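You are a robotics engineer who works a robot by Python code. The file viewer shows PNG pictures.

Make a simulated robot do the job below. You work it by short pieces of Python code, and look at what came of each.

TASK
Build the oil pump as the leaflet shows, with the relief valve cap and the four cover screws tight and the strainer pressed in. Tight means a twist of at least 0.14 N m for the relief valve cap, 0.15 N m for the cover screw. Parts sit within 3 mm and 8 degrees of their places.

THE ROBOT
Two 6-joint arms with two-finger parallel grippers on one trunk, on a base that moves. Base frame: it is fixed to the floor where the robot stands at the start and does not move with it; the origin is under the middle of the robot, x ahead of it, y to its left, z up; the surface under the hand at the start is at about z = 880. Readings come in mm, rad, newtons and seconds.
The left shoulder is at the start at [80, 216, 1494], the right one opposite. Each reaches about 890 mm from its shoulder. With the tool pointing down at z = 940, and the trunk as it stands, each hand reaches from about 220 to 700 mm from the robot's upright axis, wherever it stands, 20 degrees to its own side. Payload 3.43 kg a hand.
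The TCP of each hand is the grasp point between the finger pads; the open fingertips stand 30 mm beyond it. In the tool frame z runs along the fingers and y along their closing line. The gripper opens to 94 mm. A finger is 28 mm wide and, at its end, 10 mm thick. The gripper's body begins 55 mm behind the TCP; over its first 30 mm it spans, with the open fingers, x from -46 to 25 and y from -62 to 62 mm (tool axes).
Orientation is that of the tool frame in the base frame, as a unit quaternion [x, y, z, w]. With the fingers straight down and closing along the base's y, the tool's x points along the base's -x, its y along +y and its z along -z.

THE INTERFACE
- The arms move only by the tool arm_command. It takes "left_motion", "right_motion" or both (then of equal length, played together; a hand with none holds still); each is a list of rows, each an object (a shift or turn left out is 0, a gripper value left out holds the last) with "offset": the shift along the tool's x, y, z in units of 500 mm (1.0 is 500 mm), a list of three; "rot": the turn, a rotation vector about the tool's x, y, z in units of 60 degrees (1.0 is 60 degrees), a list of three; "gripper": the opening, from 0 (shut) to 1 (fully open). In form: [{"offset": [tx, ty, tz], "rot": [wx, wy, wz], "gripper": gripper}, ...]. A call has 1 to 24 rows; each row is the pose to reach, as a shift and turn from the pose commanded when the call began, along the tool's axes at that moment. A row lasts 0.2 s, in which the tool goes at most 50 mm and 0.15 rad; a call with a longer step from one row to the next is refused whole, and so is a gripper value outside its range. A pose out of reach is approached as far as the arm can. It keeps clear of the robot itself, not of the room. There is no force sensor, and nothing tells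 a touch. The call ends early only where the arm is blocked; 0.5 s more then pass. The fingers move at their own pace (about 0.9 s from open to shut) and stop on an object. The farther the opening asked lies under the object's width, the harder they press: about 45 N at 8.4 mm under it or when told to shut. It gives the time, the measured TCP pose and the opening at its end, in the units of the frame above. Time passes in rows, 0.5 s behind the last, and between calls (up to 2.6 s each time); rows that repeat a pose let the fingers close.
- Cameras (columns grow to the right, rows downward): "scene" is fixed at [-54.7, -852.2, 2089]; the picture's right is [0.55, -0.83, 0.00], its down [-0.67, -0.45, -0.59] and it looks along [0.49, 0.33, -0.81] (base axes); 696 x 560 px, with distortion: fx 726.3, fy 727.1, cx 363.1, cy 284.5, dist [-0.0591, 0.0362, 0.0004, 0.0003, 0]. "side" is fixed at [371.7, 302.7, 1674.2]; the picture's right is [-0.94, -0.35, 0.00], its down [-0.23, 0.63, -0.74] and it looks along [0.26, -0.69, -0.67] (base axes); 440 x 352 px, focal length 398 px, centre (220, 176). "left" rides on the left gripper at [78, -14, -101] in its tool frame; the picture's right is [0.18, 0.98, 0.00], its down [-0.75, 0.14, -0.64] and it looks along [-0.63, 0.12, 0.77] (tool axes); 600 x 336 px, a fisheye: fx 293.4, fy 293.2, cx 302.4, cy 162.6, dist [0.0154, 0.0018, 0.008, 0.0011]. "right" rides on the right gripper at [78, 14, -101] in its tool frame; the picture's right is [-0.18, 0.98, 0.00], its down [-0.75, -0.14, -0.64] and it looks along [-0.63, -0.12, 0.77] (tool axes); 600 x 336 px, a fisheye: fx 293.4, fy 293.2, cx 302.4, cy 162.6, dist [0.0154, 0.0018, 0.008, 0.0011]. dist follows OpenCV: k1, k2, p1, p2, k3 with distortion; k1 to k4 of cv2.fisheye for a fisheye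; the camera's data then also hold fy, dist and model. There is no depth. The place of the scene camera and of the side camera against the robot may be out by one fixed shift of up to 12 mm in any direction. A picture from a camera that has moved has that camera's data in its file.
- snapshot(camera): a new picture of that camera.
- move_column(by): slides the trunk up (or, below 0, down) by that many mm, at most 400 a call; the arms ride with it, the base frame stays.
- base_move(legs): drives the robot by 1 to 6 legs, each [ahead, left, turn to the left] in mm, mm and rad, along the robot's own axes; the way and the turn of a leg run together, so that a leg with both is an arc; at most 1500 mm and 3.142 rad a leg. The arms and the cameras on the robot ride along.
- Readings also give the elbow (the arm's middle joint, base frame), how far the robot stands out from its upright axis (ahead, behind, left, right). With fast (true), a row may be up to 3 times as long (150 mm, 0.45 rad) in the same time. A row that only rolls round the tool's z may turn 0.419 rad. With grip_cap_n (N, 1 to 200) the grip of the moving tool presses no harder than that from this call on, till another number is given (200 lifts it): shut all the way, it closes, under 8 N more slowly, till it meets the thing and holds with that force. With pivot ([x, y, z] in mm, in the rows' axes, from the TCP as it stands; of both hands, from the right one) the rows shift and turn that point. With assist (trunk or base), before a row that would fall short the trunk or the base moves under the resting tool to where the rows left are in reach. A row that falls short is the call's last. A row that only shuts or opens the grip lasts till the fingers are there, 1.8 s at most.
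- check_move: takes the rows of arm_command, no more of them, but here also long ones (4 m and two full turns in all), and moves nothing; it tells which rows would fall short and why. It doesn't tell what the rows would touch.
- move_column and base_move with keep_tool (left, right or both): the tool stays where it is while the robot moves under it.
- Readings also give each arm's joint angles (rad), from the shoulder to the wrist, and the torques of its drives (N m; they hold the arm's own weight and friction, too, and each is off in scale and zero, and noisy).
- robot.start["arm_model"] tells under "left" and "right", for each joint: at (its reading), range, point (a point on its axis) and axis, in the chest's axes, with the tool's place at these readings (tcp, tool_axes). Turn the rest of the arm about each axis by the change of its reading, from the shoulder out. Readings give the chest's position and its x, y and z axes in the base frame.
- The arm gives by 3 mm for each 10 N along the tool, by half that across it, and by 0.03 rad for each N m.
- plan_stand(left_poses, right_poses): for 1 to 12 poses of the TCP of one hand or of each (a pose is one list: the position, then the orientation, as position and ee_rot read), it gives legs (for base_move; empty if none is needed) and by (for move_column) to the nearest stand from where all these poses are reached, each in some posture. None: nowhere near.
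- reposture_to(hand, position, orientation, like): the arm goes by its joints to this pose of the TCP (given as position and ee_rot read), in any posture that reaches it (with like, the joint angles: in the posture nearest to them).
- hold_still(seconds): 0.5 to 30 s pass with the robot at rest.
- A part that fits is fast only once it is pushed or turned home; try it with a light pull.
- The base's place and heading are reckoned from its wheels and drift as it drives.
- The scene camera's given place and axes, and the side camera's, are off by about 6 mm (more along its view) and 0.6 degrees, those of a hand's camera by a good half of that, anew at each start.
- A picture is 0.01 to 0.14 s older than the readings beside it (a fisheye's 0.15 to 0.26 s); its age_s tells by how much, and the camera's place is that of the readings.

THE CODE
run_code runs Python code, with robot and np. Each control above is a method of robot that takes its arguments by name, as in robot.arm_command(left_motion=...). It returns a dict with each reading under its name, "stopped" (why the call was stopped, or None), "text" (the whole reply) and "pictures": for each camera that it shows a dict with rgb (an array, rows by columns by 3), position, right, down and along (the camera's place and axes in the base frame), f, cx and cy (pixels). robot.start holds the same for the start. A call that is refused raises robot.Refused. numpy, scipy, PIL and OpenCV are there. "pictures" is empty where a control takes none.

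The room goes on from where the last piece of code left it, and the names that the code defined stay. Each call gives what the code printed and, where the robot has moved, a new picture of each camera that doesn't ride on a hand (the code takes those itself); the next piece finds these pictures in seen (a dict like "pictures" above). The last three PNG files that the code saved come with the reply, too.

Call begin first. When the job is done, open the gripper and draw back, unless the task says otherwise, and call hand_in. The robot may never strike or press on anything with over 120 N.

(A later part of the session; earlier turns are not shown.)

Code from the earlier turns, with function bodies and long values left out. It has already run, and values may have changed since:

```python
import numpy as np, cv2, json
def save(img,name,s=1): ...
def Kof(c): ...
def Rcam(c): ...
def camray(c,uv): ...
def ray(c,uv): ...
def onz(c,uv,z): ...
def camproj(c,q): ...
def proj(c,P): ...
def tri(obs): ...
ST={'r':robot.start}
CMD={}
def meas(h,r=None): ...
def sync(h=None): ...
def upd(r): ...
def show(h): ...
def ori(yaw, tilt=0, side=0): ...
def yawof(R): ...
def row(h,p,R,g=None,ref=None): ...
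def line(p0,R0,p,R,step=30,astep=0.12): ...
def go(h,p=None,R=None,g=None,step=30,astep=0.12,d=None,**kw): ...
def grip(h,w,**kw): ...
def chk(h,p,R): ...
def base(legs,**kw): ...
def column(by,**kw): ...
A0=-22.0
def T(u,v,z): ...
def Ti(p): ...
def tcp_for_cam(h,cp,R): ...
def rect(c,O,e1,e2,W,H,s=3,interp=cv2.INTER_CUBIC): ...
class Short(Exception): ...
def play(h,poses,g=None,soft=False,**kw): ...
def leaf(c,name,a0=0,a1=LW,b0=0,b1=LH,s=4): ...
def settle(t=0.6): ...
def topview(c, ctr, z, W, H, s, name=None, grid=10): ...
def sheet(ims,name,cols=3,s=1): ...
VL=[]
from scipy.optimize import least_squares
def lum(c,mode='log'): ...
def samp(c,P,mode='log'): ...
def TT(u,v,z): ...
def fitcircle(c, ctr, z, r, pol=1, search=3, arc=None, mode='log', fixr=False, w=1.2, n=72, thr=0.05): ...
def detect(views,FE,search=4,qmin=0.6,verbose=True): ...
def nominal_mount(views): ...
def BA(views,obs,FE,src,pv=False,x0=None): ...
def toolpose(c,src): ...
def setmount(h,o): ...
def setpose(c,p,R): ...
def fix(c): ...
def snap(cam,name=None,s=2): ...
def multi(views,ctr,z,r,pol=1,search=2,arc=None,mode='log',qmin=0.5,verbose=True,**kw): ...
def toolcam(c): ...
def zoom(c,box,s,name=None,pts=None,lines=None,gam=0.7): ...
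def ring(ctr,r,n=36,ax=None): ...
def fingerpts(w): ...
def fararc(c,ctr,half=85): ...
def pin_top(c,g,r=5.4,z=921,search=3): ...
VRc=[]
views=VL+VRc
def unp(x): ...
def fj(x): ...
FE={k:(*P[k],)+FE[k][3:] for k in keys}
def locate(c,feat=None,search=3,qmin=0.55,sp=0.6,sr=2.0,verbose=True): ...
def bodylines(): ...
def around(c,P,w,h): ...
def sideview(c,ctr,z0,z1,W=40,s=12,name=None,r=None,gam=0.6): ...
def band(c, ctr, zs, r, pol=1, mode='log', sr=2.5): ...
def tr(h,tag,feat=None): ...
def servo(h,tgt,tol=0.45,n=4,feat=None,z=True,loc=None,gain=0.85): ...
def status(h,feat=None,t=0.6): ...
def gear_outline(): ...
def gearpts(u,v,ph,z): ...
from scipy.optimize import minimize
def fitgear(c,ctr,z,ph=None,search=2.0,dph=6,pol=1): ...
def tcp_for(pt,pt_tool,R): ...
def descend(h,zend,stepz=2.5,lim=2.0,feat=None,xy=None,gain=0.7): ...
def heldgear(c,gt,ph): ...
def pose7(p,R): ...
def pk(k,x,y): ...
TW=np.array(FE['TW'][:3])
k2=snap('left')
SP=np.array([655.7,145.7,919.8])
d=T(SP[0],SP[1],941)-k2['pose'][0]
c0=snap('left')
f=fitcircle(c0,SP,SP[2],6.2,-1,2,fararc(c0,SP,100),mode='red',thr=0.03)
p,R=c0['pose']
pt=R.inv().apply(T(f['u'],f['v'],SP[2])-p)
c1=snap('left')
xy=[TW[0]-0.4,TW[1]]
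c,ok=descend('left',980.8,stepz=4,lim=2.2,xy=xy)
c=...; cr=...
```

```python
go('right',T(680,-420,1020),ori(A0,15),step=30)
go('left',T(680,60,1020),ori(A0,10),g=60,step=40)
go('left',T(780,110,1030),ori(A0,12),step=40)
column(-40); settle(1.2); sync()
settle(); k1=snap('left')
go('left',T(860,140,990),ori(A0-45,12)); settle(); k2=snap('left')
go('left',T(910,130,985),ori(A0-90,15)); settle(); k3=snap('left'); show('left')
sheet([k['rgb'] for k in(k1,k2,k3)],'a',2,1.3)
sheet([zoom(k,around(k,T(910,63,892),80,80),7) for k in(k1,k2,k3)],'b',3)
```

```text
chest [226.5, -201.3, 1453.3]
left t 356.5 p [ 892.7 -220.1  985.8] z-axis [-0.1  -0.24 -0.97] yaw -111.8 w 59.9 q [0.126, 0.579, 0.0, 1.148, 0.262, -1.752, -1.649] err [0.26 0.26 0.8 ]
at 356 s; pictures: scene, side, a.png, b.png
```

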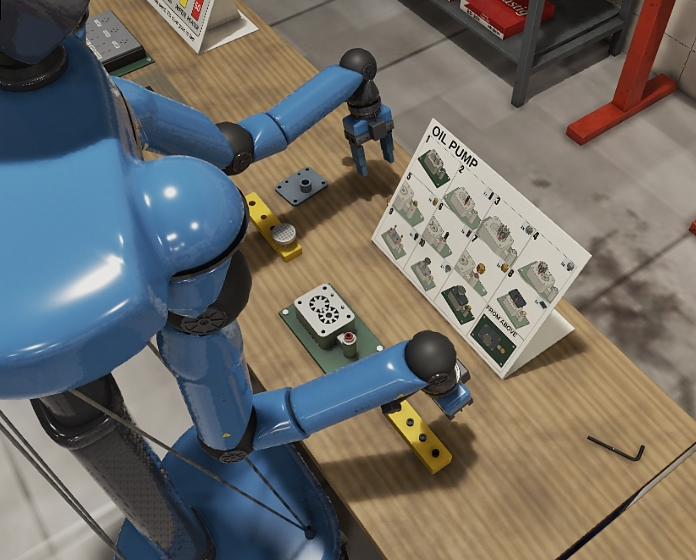

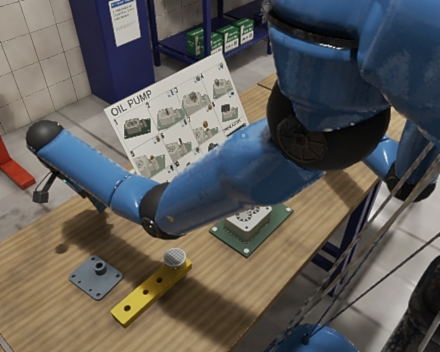

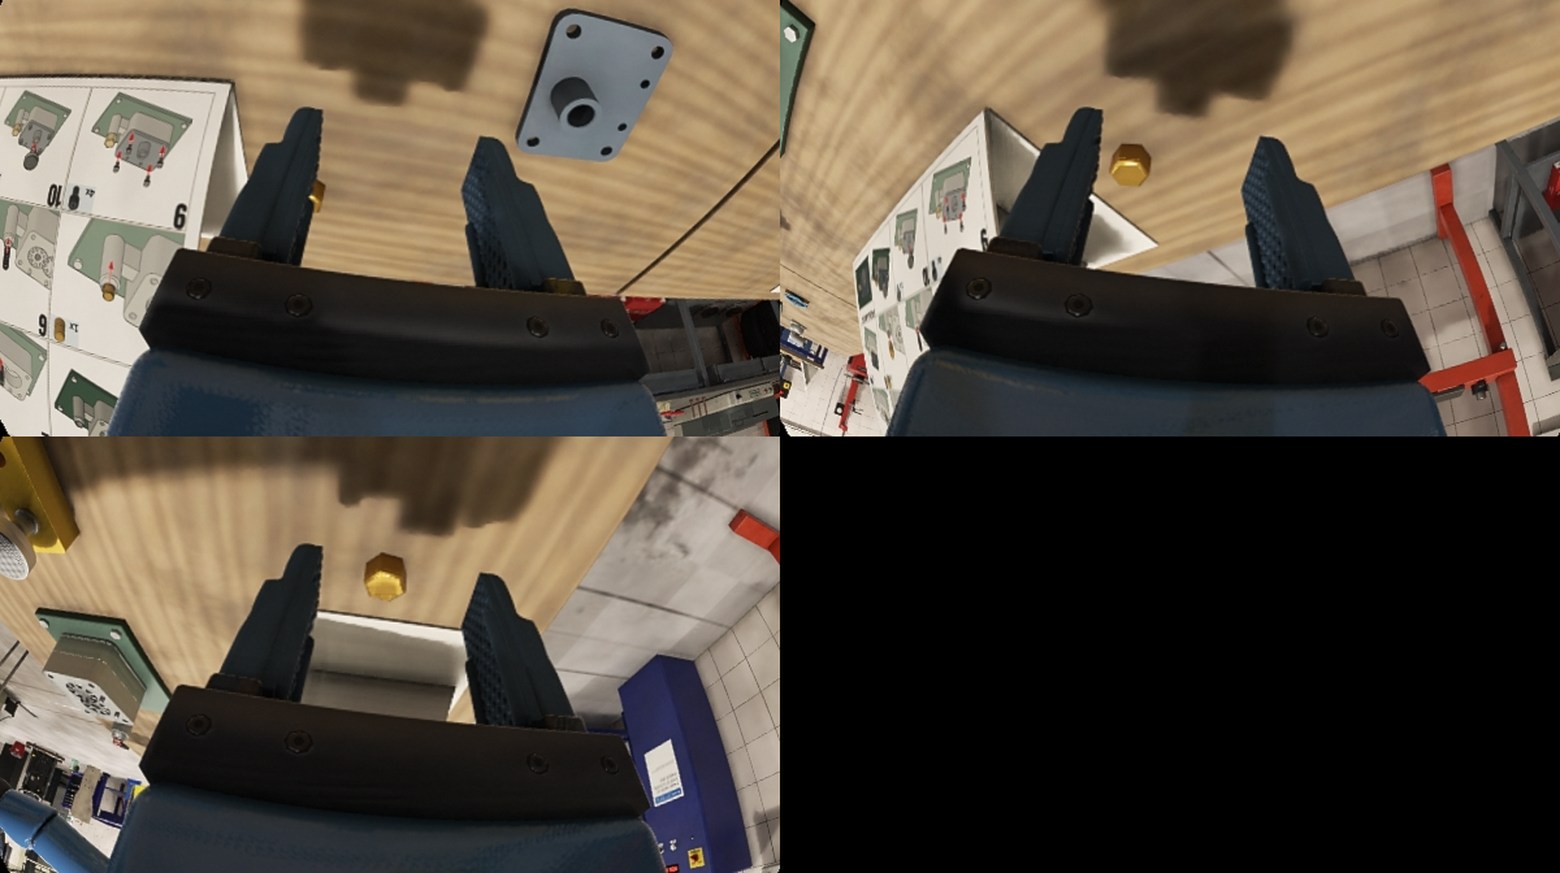

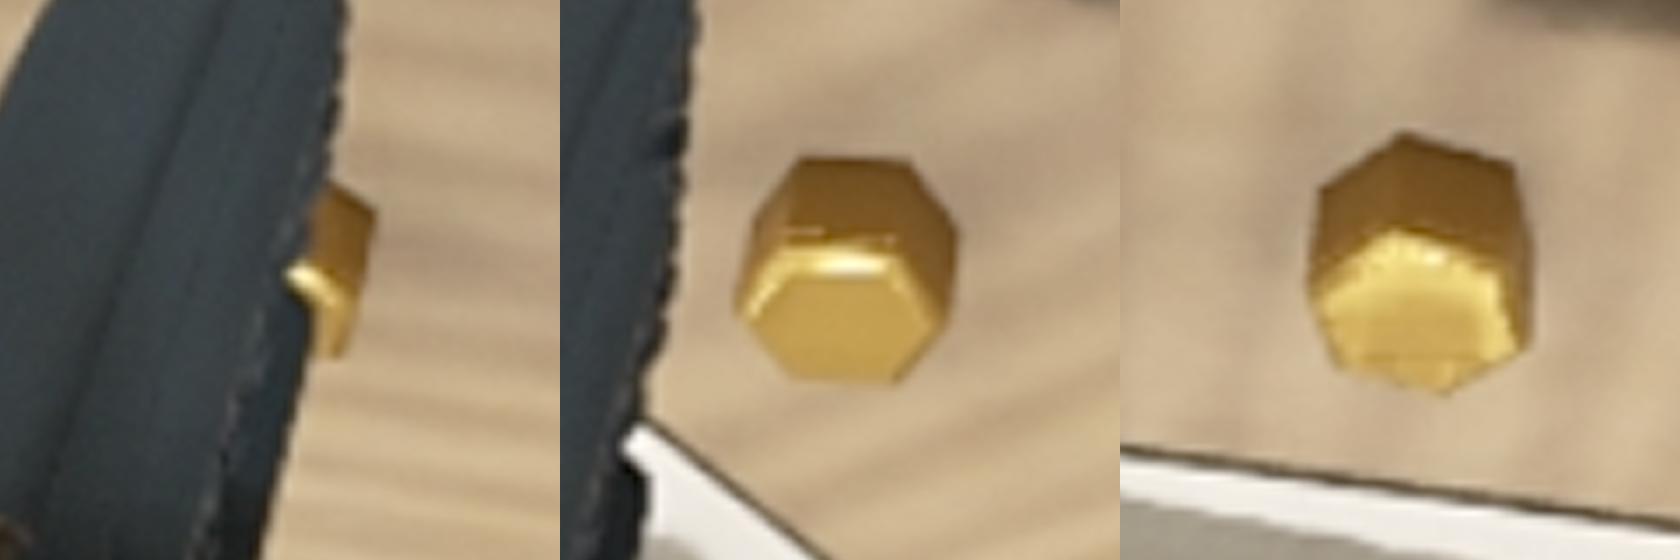

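```python
def zp(k,x,y): return np.array([int(round(b)) for b in around(k,T(910,63,892),80,80)[:2]])+np.array([x%560,y])/7
for k,pts in((k3,[(1320,190),(1404,131),(1513,165)]),(k2,[(800,158),(910,160),(958,232)])):
    print([Ti(onz(k,zp(k,*q),879.7))[:2] for q in pts])
p,e=tri([(k2,zp(k2,843,330)),(k3,zp(k3,1425,340))]); print(Ti(p),e)
print('leaf',Ti(onz(*pk(k1,233,82),880)),Ti(onz(*pk(k2,987,108),880)),Ti(onz(*pk(k2,1158,243),880)),Ti(onz(*pk(k3,320,610),880)),Ti(onz(*pk(k3,462,629),880)))
sheet([topview(k,(910,63),897,50,50,10) for k in(k2,k3)],'a',2)
```

```text
[array([899.22,  63.49]), array([907.62,  74.78]), array([921.01,  72.33])]
[array([898.81,  63.38]), array([906.81,  74.87]), array([920.19,  72.41])]
[913.39  60.78 897.99] [array([-0.4,  1. ]), array([-0.1, -1.1])]
leaf [819.35  10.04 880.  ] [820.15   8.76 880.  ] [1009.93   13.5   880.  ] [871.07   9.76 880.  ] [980.62  12.44 880.  ]
at 356 s; pictures: a.png
```

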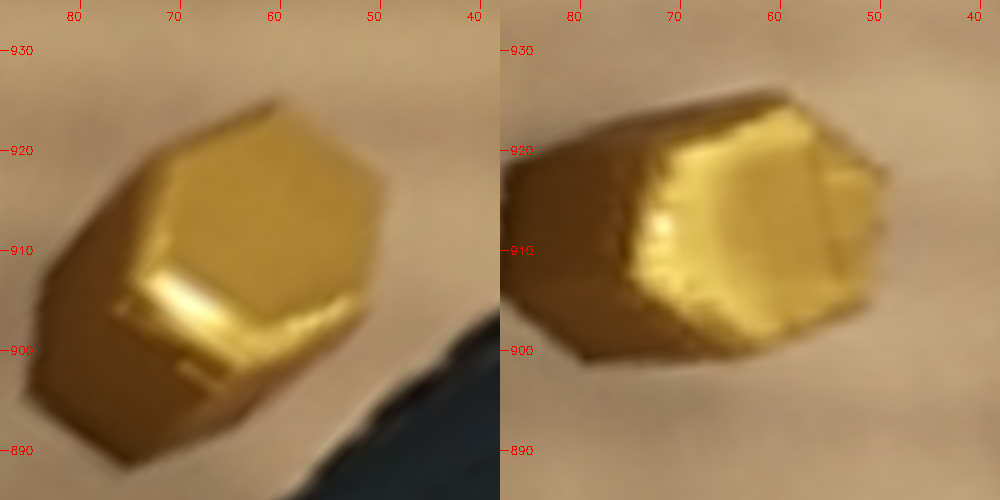

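```python
CP=np.array([912.3,61.6,899.]); Rc=ori(A0-68,30); zt=Rc.apply([0,0,1]); fw=T(np.cos(np.radians(-68)),np.sin(np.radians(-68)),0)
tip=T(CP[0],CP[1],889.8)+fw*2; pg=tip-30*zt
print(Ti(pg),chk('left',pg,Rc))
go('left',pg-55*zt,Rc,g=48,step=20); settle(); c=snap('left')
def hexpts(ctr,ph,z,r=13.85):
    a=np.radians(ph+np.arange(7)*60); V=np.c_[r*np.cos(a),r*np.sin(a)]; t=np.linspace(0,1,8,endpoint=False)[None,:,None]
    q=(V[:-1,None]*(1-t)+V[1:,None]*t).reshape(-1,2); return TT(ctr[0]+q[:,0],ctr[1]+q[:,1],z)
zoom(c,(200,20,400,200),5,'b',lines=[hexpts(CP,52,879.7),hexpts(CP,52,897)]); save(c['rgb'],'l.png',2); print(c['pose'][0]-CMD['left'][0])
```

```text
[907.43  73.65 915.78] every row is in reach
[1.06 1.63 0.49]
at 358 s; pictures: scene, side, b.png, l.png
```

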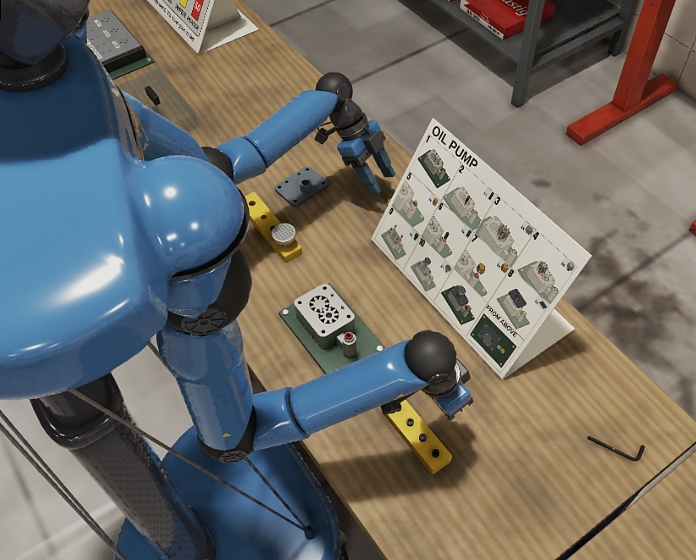

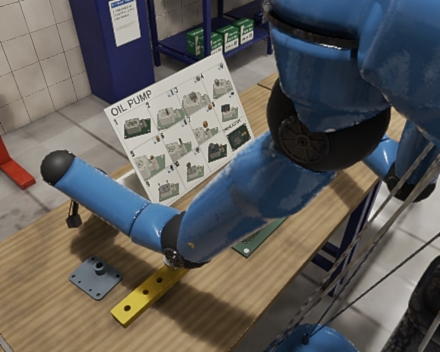

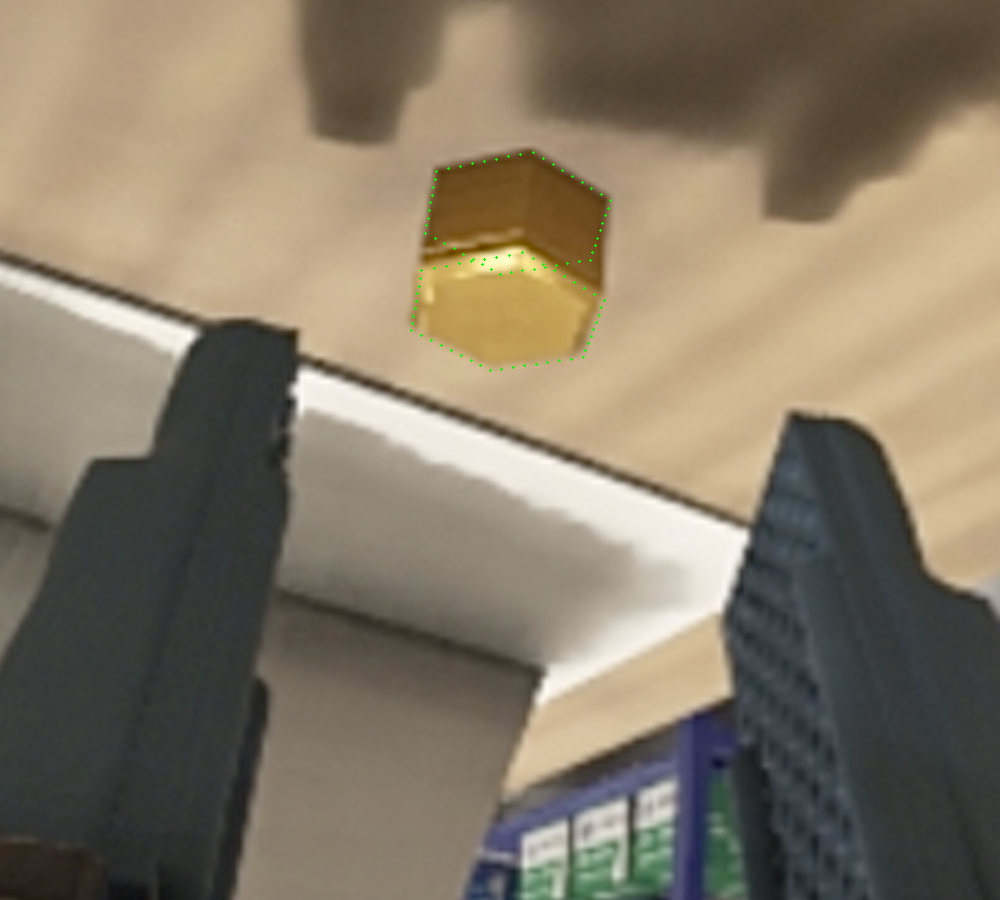

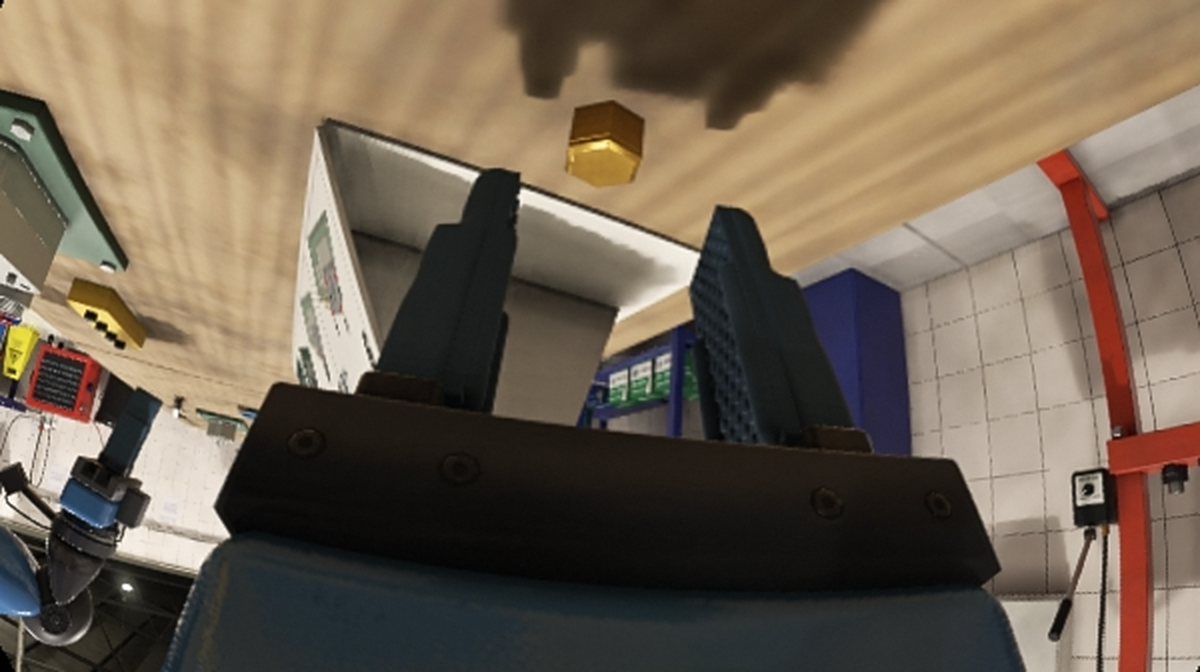

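```python
e=c['pose'][0]-CMD['left'][0]
go('left',pg-e*0.7,step=8); settle(); c0=snap('left'); print(c0['pose'][0]-pg)
print(grip('left',0,grip_cap_n=25)); settle(); c1=snap('left'); zg=CMD['left'][0][2]
go('left',d=T(0,5,12),step=5); go('left',d=T(-10,25,25),step=12); settle(); c2=snap('left'); show('left')
go('left',d=T(-145,-25,0),step=25)
go('left',d=[0,0,-30],step=10); go('left',d=[0,0,-7],step=2); settle(); show('left'); c3=snap('left')
sheet([zoom(k,(240,50,380,190),3) for k in(c0,c1,c2,c3)],'b',4)
```

```text
[ 1.79  0.38 -1.3 ]
23.4
left t 365.7 p [ 870.9 -241.6  952.6] z-axis [ 0.   -0.5  -0.87] yaw -90.0 w 23.4 q [0.164, 0.417, 0.0, 1.25, 0.504, -1.541, -1.335] err [ 0.73 -0.38  0.16]
left t 370.0 p [ 726.9 -210.3  916.5] z-axis [ 0.01 -0.5  -0.87] yaw -89.8 w 23.4 q [0.166, -0.009, 0.0, 1.703, 0.508, -1.566, -1.321] err [ 0.54 -0.22  1.06]
at 370 s; pictures: scene, side, b.png
```

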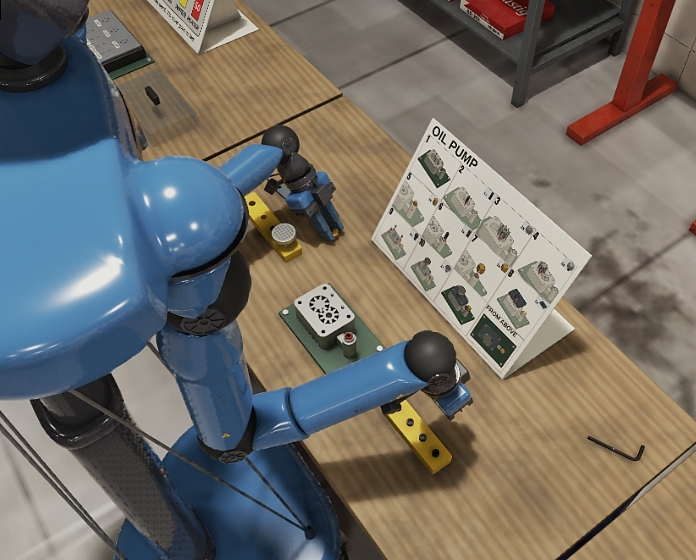

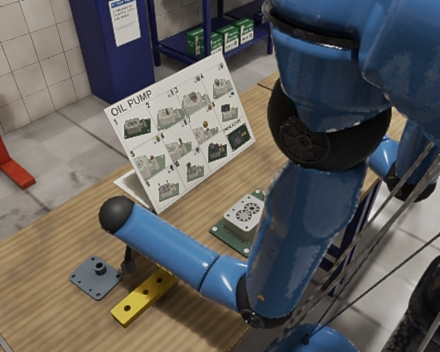

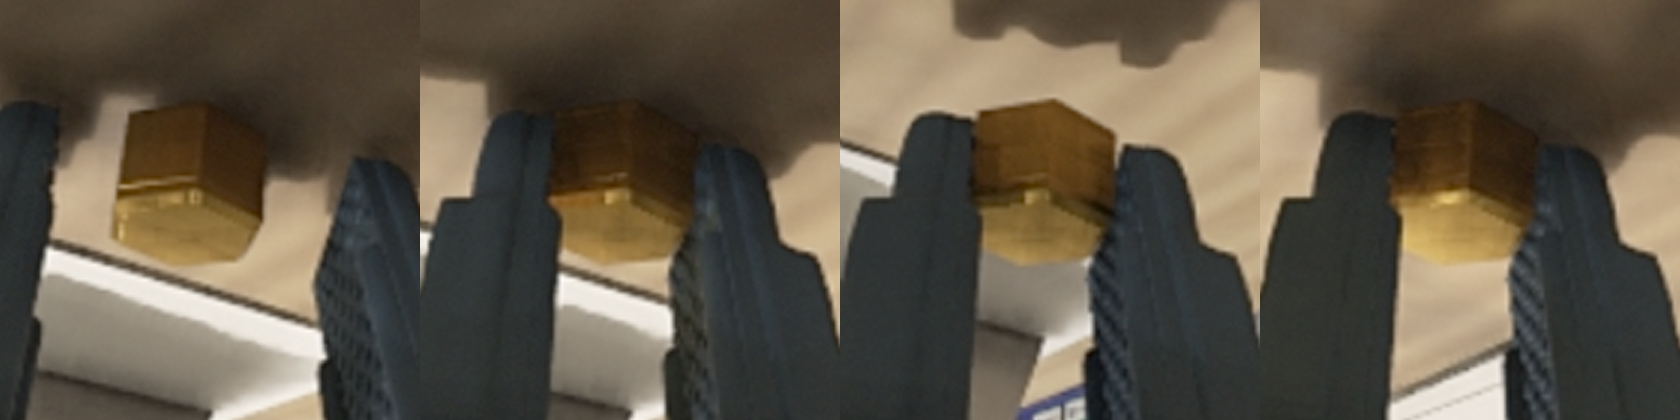

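```python
go('left',d=[0,0,-2],step=1); settle(); show('left')
grip('left',46); settle(0.6)
p,R=meas('left'); CP=Ti(p+30*zt-2*fw); print(CP)
go('left',d=-zt*20+[0,0,25],step=12); 
go('left',T(CP[0],CP[1],965),ori(A0-8),step=20); 
column(40); settle(1.2); sync()
go('left',T(CP[0],CP[1],950),ori(A0-8),step=20); settle(); c=snap('left')
def fithex(c,ctr,z,ph,r=13.85,search=3,dph=6,mode='yel',near=None):
    # silhouette edges of a hexagon at height z: near=True the sides that face the camera, False the far ones
    def score(u,v,ph):
        s=0;n=0
        u=np.atleast_1d(u)[:,None];v=np.atleast_1d(v)[:,None]; cp=Ti(c['position'])[:2]
        for k in range(6):
            a=np.radians(ph+30+60*k); nn=np.array([np.cos(a),np.sin(a)]); t=np.array([-nn[1],nn[0]])
            fac=(cp-np.array(ctr[:2]))@nn-r*.866
            if near is not None and (fac>0)!=near: continue
            q=nn*r*.866+t*np.linspace(-.42,.42,12)[:,None]*r
            d=samp(c,TT(u+q[:,0]-.5*nn[0],v+q[:,1]-.5*nn[1],z),mode)-samp(c,TT(u+q[:,0]+.5*nn[0],v+q[:,1]+.5*nn[1],z),mode)
            s=s+np.sqrt(np.abs(np.nan_to_num(d))+.02).mean(1);n+=1
        return s/max(n,1)
    g=np.arange(-search,search+.01,0.5);U,V=np.meshgrid(ctr[0]+g,ctr[1]+g);U=U.ravel();V=V.ravel();best=(-1,)
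    for p_ in np.arange(ph-dph,ph+dph+.1,2):
        s=score(U,V,p_);k=s.argmax()
        if s[k]>best[0]: best=(s[k],U[k],V[k],p_)
    x0=np.array([best[1],best[2],best[3]/3])
    s=minimize(lambda x:-score(x[0],x[1],x[2]*3)[0],x0,method='Nelder-Mead',options=dict(initial_simplex=x0+np.r_[np.zeros((1,3)),np.eye(3)*.3],xatol=.01,fatol=1e-5))
    return dict(u=s.x[0],v=s.x[1],ph=s.x[2]*3,score=-s.fun)
fh=fithex(c,CP,879.7,52,near=True,search=5); print(fh)
zoom(c,(220,20,380,170),6,'b',lines=[hexpts((fh['u'],fh['v']),fh['ph'],879.7),hexpts((fh['u'],fh['v']),fh['ph'],896)]);
```

```text
left t 371.4 p [ 727.  -210.4  916.5] z-axis [ 0.   -0.5  -0.87] yaw -89.9 w 23.4 q [0.166, -0.007, 0.0, 1.7, 0.506, -1.566, -1.319] err [ 0.64 -0.32  3.06]
[757.86  66.   888.62]
chest [227.0, -202.4, 1491.3]
{'u': np.float64(757.6090844933691), 'v': np.float64(66.3234621298887), 'ph': np.float64(52.21772081147505), 'score': np.float64(0.6997410796363993)}
at 380 s; pictures: scene, side, b.png
```

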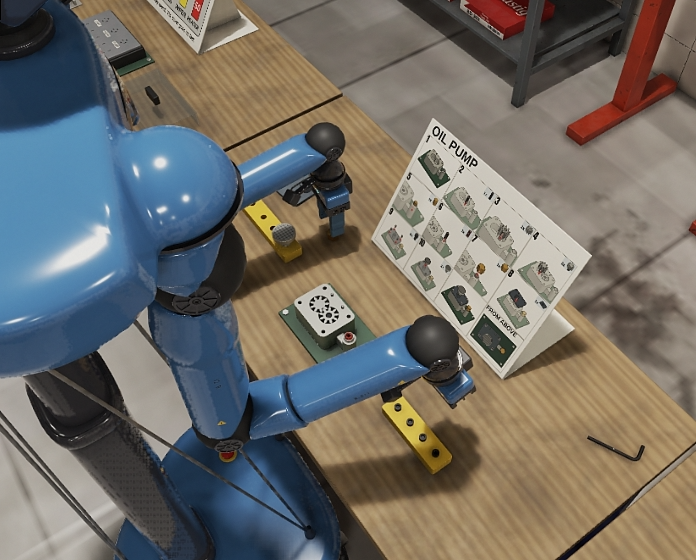

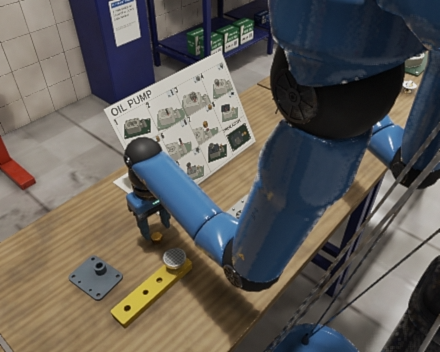

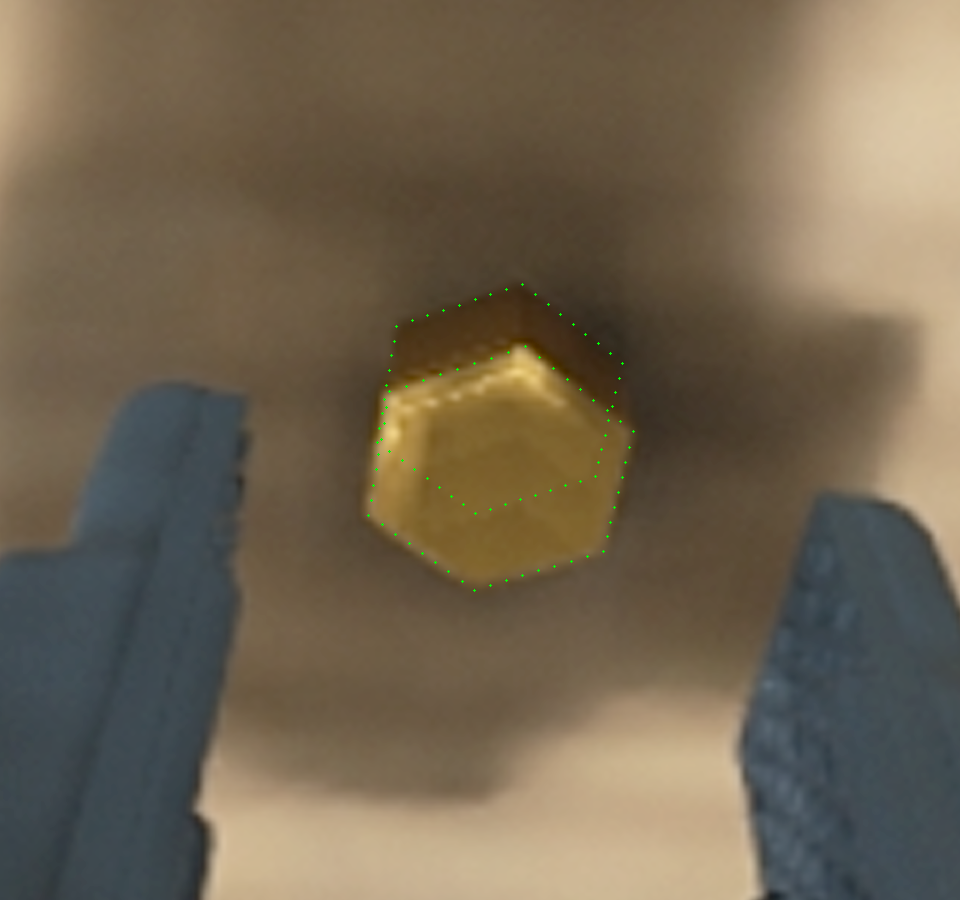

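```python
d=T(fh['u'],fh['v'],914)-c['pose'][0]; go('left',d=d,R=ori(A0-7.8),step=8); settle(); c0=snap('left')
fh=fithex(c0,CP,879.7,52,near=True,search=3); p,R=c0['pose']; ct=R.inv().apply(T(fh['u'],fh['v'],879.7)-p); print(fh,ct,yawof(R)-A0)
assert np.hypot(*ct[:2])<2.5
if np.hypot(*ct[:2])>0.6: go('left',d=R.apply([ct[0],ct[1],0])); settle()
print(grip('left',0,grip_cap_n=30)); settle(); c1=snap('left')
fh=fithex(c1,CP,879.7,52,near=True,search=3); p,R=c1['pose']; ct=R.inv().apply(T(fh['u'],fh['v'],879.7)-p); print(fh,ct,yawof(R)-A0)
go('left',d=[0,0,10],step=5); go('left',d=[0,0,80],step=20); settle(); c=snap('left'); show('left')
p,R=c['pose']; w=Ti(p+R.apply(ct)); fh=fithex(c,w,w[2],52,near=True,search=2); ct=R.inv().apply(T(fh['u'],fh['v'],w[2])-p); print(fh,ct)
zoom(c,(220,40,380,190),6,'b',lines=[hexpts((fh['u'],fh['v']),fh['ph'],w[2]),hexpts((fh['u'],fh['v']),fh['ph'],w[2]+16.3)]);
```

```text
{'u': np.float64(758.1033533482173), 'v': np.float64(65.94540070313832), 'ph': np.float64(50.58773676291082), 'score': np.float64(0.6653637848684437)} [ 0.99  0.12 34.42] -7.933132151031561
23.2
{'u': np.float64(758.7677042273542), 'v': np.float64(65.75654525305687), 'ph': np.float64(51.70932735124007), 'score': np.float64(0.7830554448156976)} [ 0.34  0.34 34.89] -7.9139445242957045
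left t 387.9 p [ 727.4 -223.9 1005.4] z-axis [ 0.01 -0.   -1.  ] yaw -29.9 w 23.2 q [-0.124, 0.131, 0.0, 1.784, 0.0, -1.909, -0.014] err [-0.88 -0.62  1.28]
{'u': np.float64(759.4327193437874), 'v': np.float64(65.21590802050119), 'ph': np.float64(52.37443691476045), 'score': np.float64(0.8333162462549043)} [ 0.02  0.54 34.89]
at 388 s; pictures: scene, side, b.png
```

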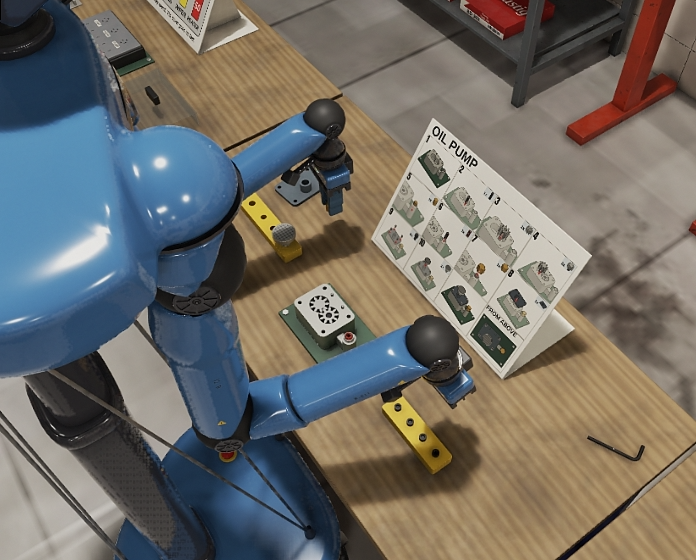

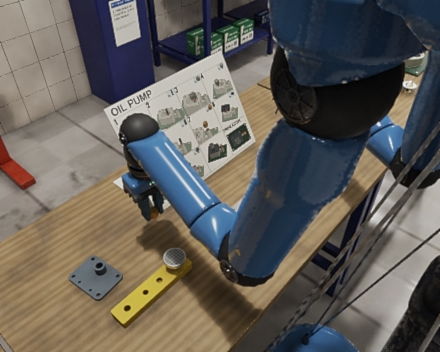

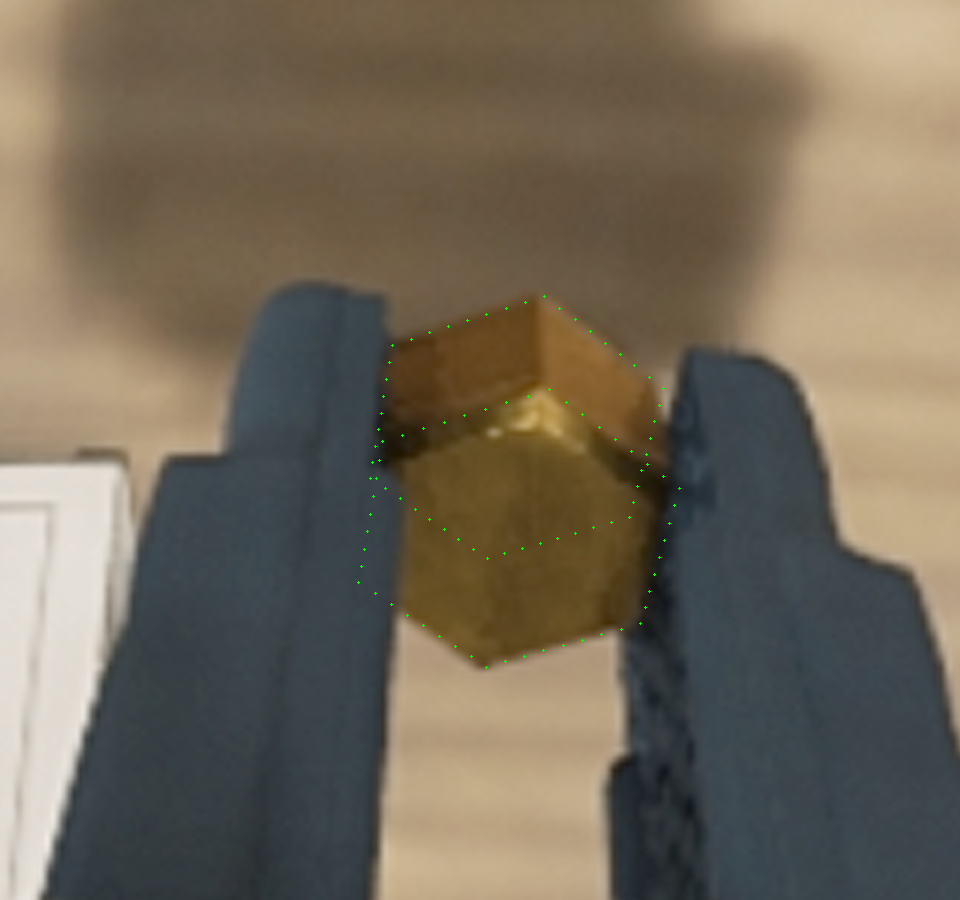

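```python
go('right',T(680,-470,1020),ori(A0,15))
ct=np.array([0.1,0.3,34.9])
Y=105.
R0=ori(A0+Y)
print(chk('left',T(*tcp_for([TW[0],TW[1],968],ct,R0)),R0))
go('left',T(660,-100,1005),ori(A0+50),step=30)
go('left',T(*tcp_for([TW[0],TW[1],968],ct,R0)),R0,step=25)
tg=tcp_for([TW[0],TW[1],958],ct,R0); go('left',T(*tg),step=5)
c=servo('left',tg,tol=0.4,n=4); show('left'); print(c['pose'][1].as_matrix()[:,2]*1000)
zoom(c,(160,0,460,220),4,'b',lines=bodylines());
print(ST['r']['text'])
```

```text
every row is in reach
locate: too few ['FR']
 servo n 1 err [1.78 0.33 0.35]
left t 394.7 p [ 500.8 -418.8  992.5] z-axis [-0. -0. -1.] yaw 82.9 w 23.2 q [-0.887, 0.152, 0.0, 1.717, -0.002, -1.868, 2.716] err [-1.55  0.9  -0.4 ]
[    0.95    -1.34 -1000.  ]
time_s: 394.7
left_position: [500.8, -418.8, 992.5]
left_ee_rot: [-0.662, 0.75, -0.001, -0.001]
left_width: 23.2
left_joint angles: [-0.887, 0.152, 0.0, 1.717, -0.002, -1.868, 2.716]
left_joint torques: [-0.9, 11.74, 1.67, 6.78, -0.2, 0.05, 0.1]
left_elbow: [406.9, -118.1, 1137.7]
right_position: [453.8, -689.0, 1020.8]
right_ee_rot: [0.191, 0.973, -0.028, 0.128]
right_width: 0.0
right_joint angles: [0.522, -0.115, 0.0, 2.091, 0.127, -1.742, -0.483]
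right_joint torques: [-1.11, 7.78, 1.08, 7.73, 0.23, 0.25, -0.03]
right_elbow: [215.6, -427.9, 1129.8]
trunk travel left (down, up): [-825.0, 15.0]
robot x, y, heading: [224.3, -206.3, -0.385]
stands out: [424.0, 412.0, 358.0, 418.0]
chest position: [225.8, -201.0, 1492.4]
chest axes: [[0.9271, -0.3748, -0.0002], [0.3748, 0.9271, 0.0001], [0.0001, -0.0001, 1.0]]
at 395 s; pictures: scene, side, b.png
```

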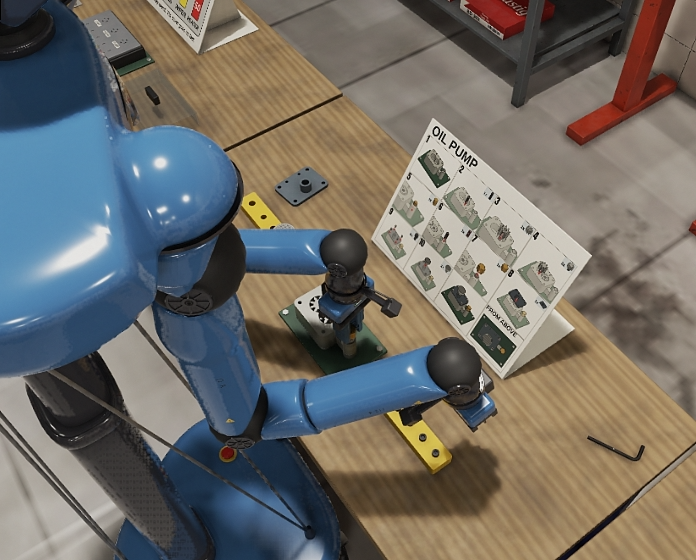

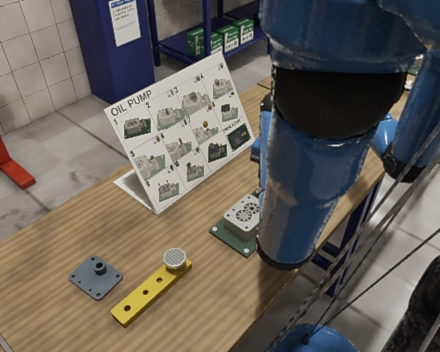

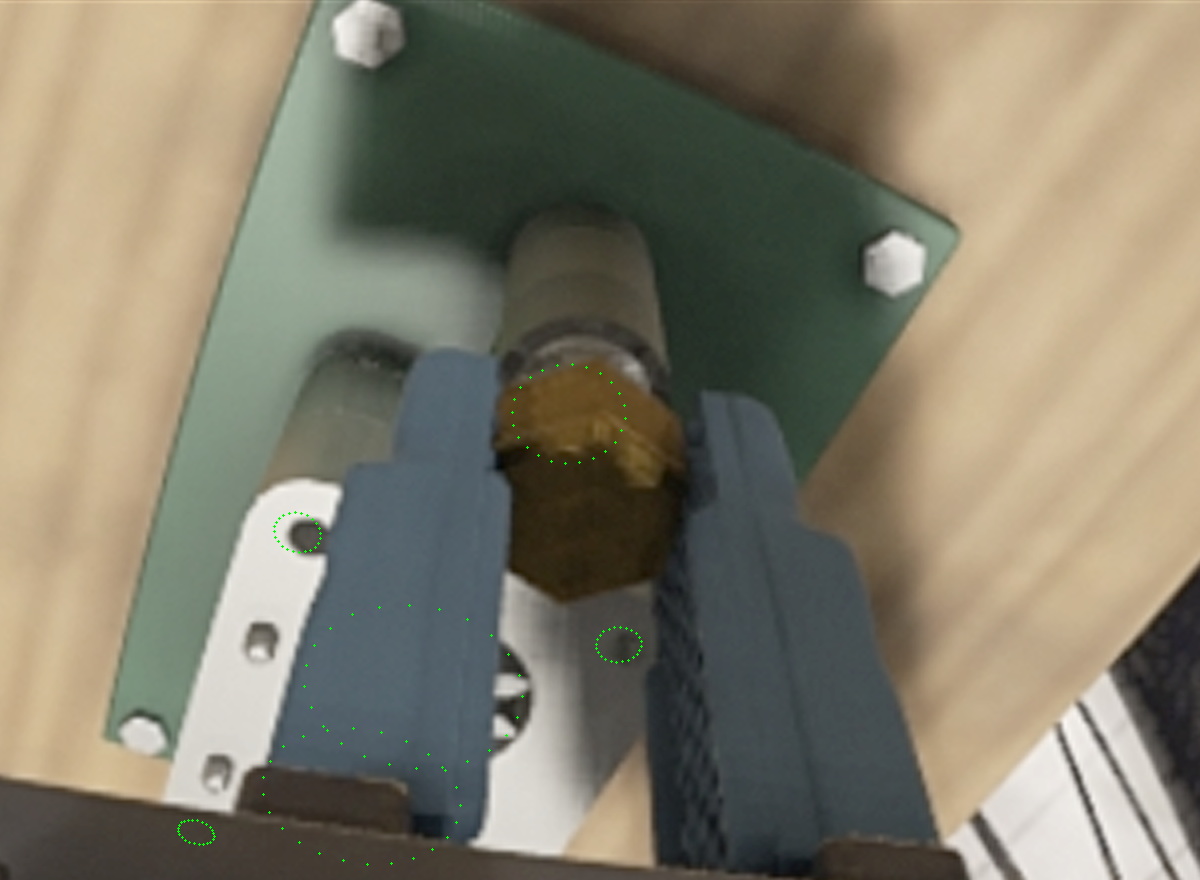

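```python
def pk(i,x,y): return (VL[i],(x%480+60,y%240))
def pr(i,x,y): return (VRc[i],(x%480+60,y%240))
B0={'bNL':[pk(0,352,31),pk(1,824,108),pk(4,779,338),pk(7,623,497),pk(8,1333,501),pk(9,290,737),pk(11,1283,800)],
    'bNR':[pk(3,398,289),pk(6,171,643),pk(7,734,643),pk(8,1098,542),pk(11,1058,771)],
    'bFR':[pk(1,576,8),pk(6,279,657),pk(5,1143,419),pr(1,582,65),pr(4,592,274)],
    'bFL':[pk(3,130,310),pk(5,1316,320),pk(9,264,845),pr(2,1278,143),pr(9,312,830)]}
BP={}
for k,o_ in B0.items():
    p,e=tri(o_); BP[k]=Ti(p); print(k,BP[k],np.abs(e).max())
ims=[]
for k in BP:
    for c_,uv in B0[k][:4]: ims.append(topview(c_,BP[k],BP[k][2],24,24,12,grid=0))
sheet(ims,'a',4)
```

```text
bNL [568.77 -50.31 892.32] 0.8
bNR [ 572.33 -228.99  892.33] 0.5
bFR [ 673.64 -226.83  893.49] 0.9
bFL [632.3  -66.31 943.98] 76.3
at 395 s; pictures: a.png
```

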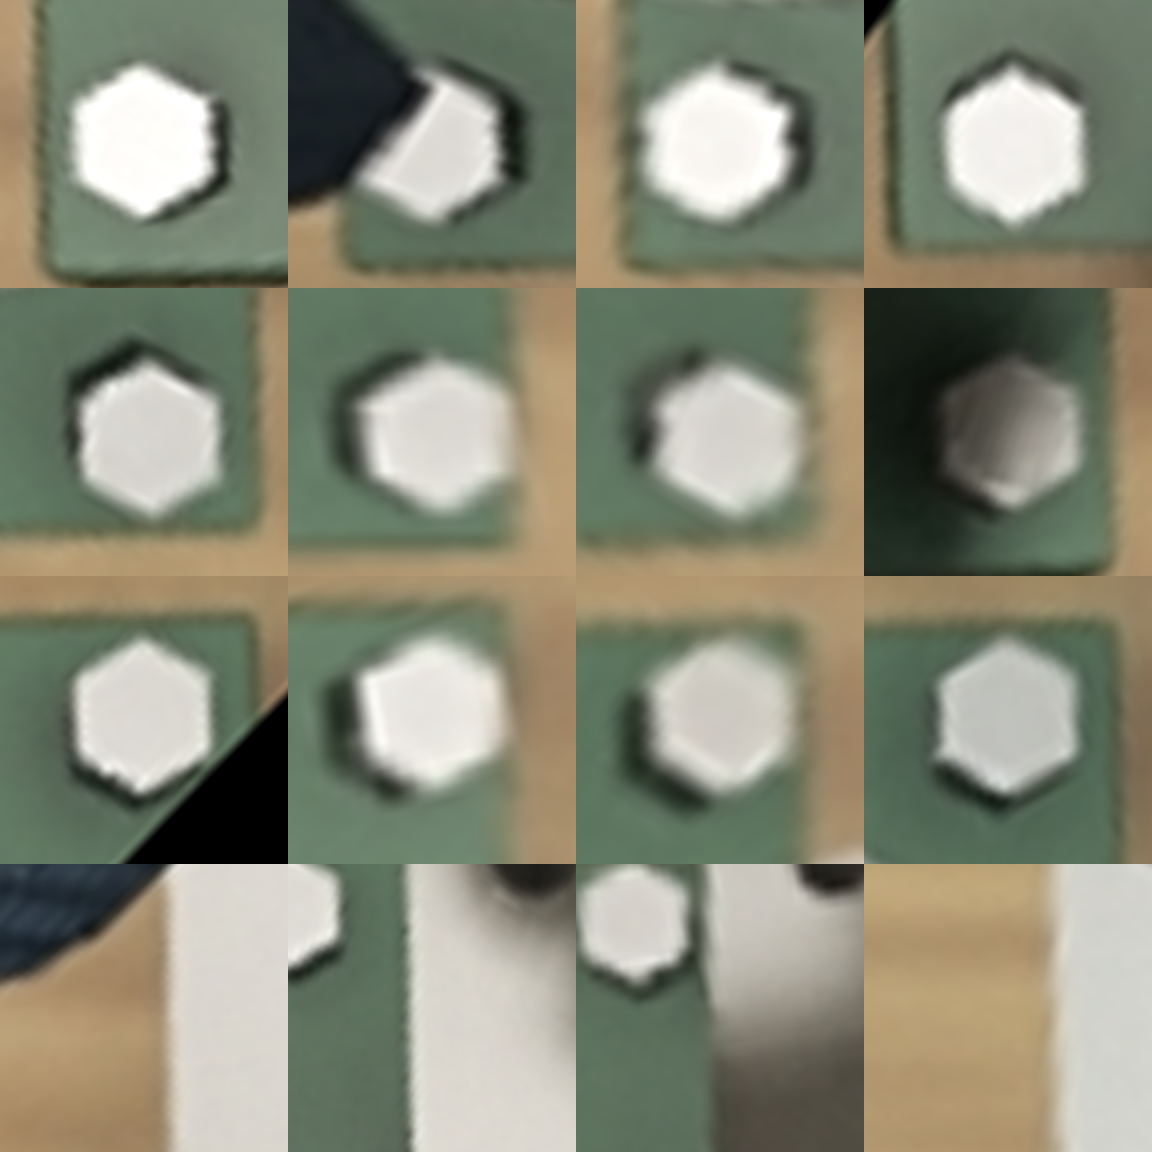

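```python
def fitpoly(c,ctr,z,r,ph=1.05,search=3,mode='blue',w=1.2,thr=0.08):
    nn=[];q=[]
    for k in range(6):
        a=np.radians(ph+30+60*k); n=np.array([np.cos(a),np.sin(a)]); t=np.array([-n[1],n[0]])
        for s in np.linspace(-.33,.33,7): nn.append(n); q.append(n*r*.866+t*s*r)
    nn=np.array(nn);q=np.array(q);u0,v0=ctr[:2];dr=0
    g=np.arange(-search,search+.01,0.4); U,V=np.meshgrid(u0+g,v0+g); U=U.ravel()[:,None];V=V.ravel()[:,None]
    d=samp(c,TT(U+q[:,0]-.7*nn[:,0],V+q[:,1]-.7*nn[:,1],z),mode)-samp(c,TT(U+q[:,0]+.7*nn[:,0],V+q[:,1]+.7*nn[:,1],z),mode)
    k=np.tanh(np.nan_to_num(d)/0.4).sum(1).argmax(); u0,v0=U[k,0],V[k,0]
    for it in range(2):
        t=np.arange(-w-.4,w+.41,0.1)
        pr=samp(c,TT(u0+q[:,:1]+t*nn[:,:1],v0+q[:,1:]+t*nn[:,1:],z),mode); pl=np.exp(pr)
        d=-np.nan_to_num(pr[:,8:]-pr[:,:-8]);dl=-np.nan_to_num(pl[:,8:]-pl[:,:-8]);tt=t[4:-4]
        k=dl.argmax(1);ii=np.arange(len(q))
        wt=np.clip(dl-0.6*dl[ii,k][:,None],0,None)*(np.abs(tt[None]-tt[k][:,None])<0.7); e=(wt*tt).sum(1)/(wt.sum(1)+1e-9)
        ok=(d[ii,k]>thr)&(k>0)&(k<len(tt)-1)
        if ok.sum()<12: return None
        s=least_squares(lambda x:nn[ok]@x[:2]+x[2]-e[ok],[0,0,0],loss='cauchy',f_scale=0.15); u0+=s.x[0];v0+=s.x[1];dr=s.x[2]
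    return dict(u=u0,v=v0,r=r+dr/.866,q=(np.abs(s.fun)<0.3).sum()/len(q),z=z,uv=proj(c,T(u0,v0,z)))
def detect(views,FE,search=4,qmin=0.6,verbose=True):
    obs=[]
    for i,c in enumerate(views):
        s=''
        for k,(u,v,z,r,arc) in FE.items():
            uv=proj(c,T(u,v,z))
            if not(0<uv[0]<600 and 0<uv[1]<235): continue
            f=fitpoly(c,(u,v),z,r,search=search) if arc=='hex' else fitcircle(c,(u,v),z,r,1,search,arc)
            if f and f['q']>=(max(qmin,0.75) if arc=='hex' else qmin) and abs(f['r']-r)<0.5+0.02*r:
                obs.append((i,k,f['uv'],f)); s+=' %s(%.1f %.1f r%.1f q%.1f)'%(k,f['u'],f['v'],f['r'],f['q'])
        if verbose: print(i,s)
    return obs
FB={'bNL':(568.8,-50.3,892.5,6.6,'hex'),'bNR':(572.3,-229,892.5,6.6,'hex'),'bFR':(673.7,-226.8,892.5,6.6,'hex'),'bFL':(670.3,-48.3,892.5,6.6,'hex')}
ob=detect(views,FB,search=2,verbose=False)
for k in FB:
    o_=[(views[i],uv) for i,kk,uv,f in ob if kk==k]; p,e=tri(o_); p=Ti(p); print(k,len(o_),p,np.abs(e).max(),np.mean([f['r'] for i,kk,uv,f in ob if kk==k]))
    FB[k]=(*p,6.6,'hex')
FE.update(FB); FE0=dict(FE); del FE['TW']
c=servo('left',tg,tol=0.4,n=4); locate(c); print(c['pose'][1].as_matrix()[:,2]*1000)
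zoom(c,(160,0,460,220),4,'b',lines=bodylines()+[ring(T(TW[0],TW[1],941),12.3)]);
```

```text
bNL 8 [568.87 -50.63 893.37] 0.2 6.426736782052613
bNR 7 [ 572.28 -228.83  893.16] 0.3 6.4501483699015925
bFR 8 [ 674.08 -226.81  893.51] 0.2 6.527772223585421
bFL 5 [671.15 -48.62 893.11] 0.2 6.479012970183757
 servo n 4 err [-0.42  0.25  0.44]
 servo n 3 err [-0.72  0.37 -0.35]
 servo n 2 err [ 0.09 -1.3   0.04]
 servo n 2 err [ 0.01 -1.22 -0.07]
locate left ['FR', 'bNR'] corr [ 1.79  0.36 -1.4   0.28 -1.02 -0.17] res 0.05 tcp [ 622.99 -199.74  992.97]
[    2.35    -1.36 -1000.  ]
at 398 s; pictures: scene, side, b.png
```

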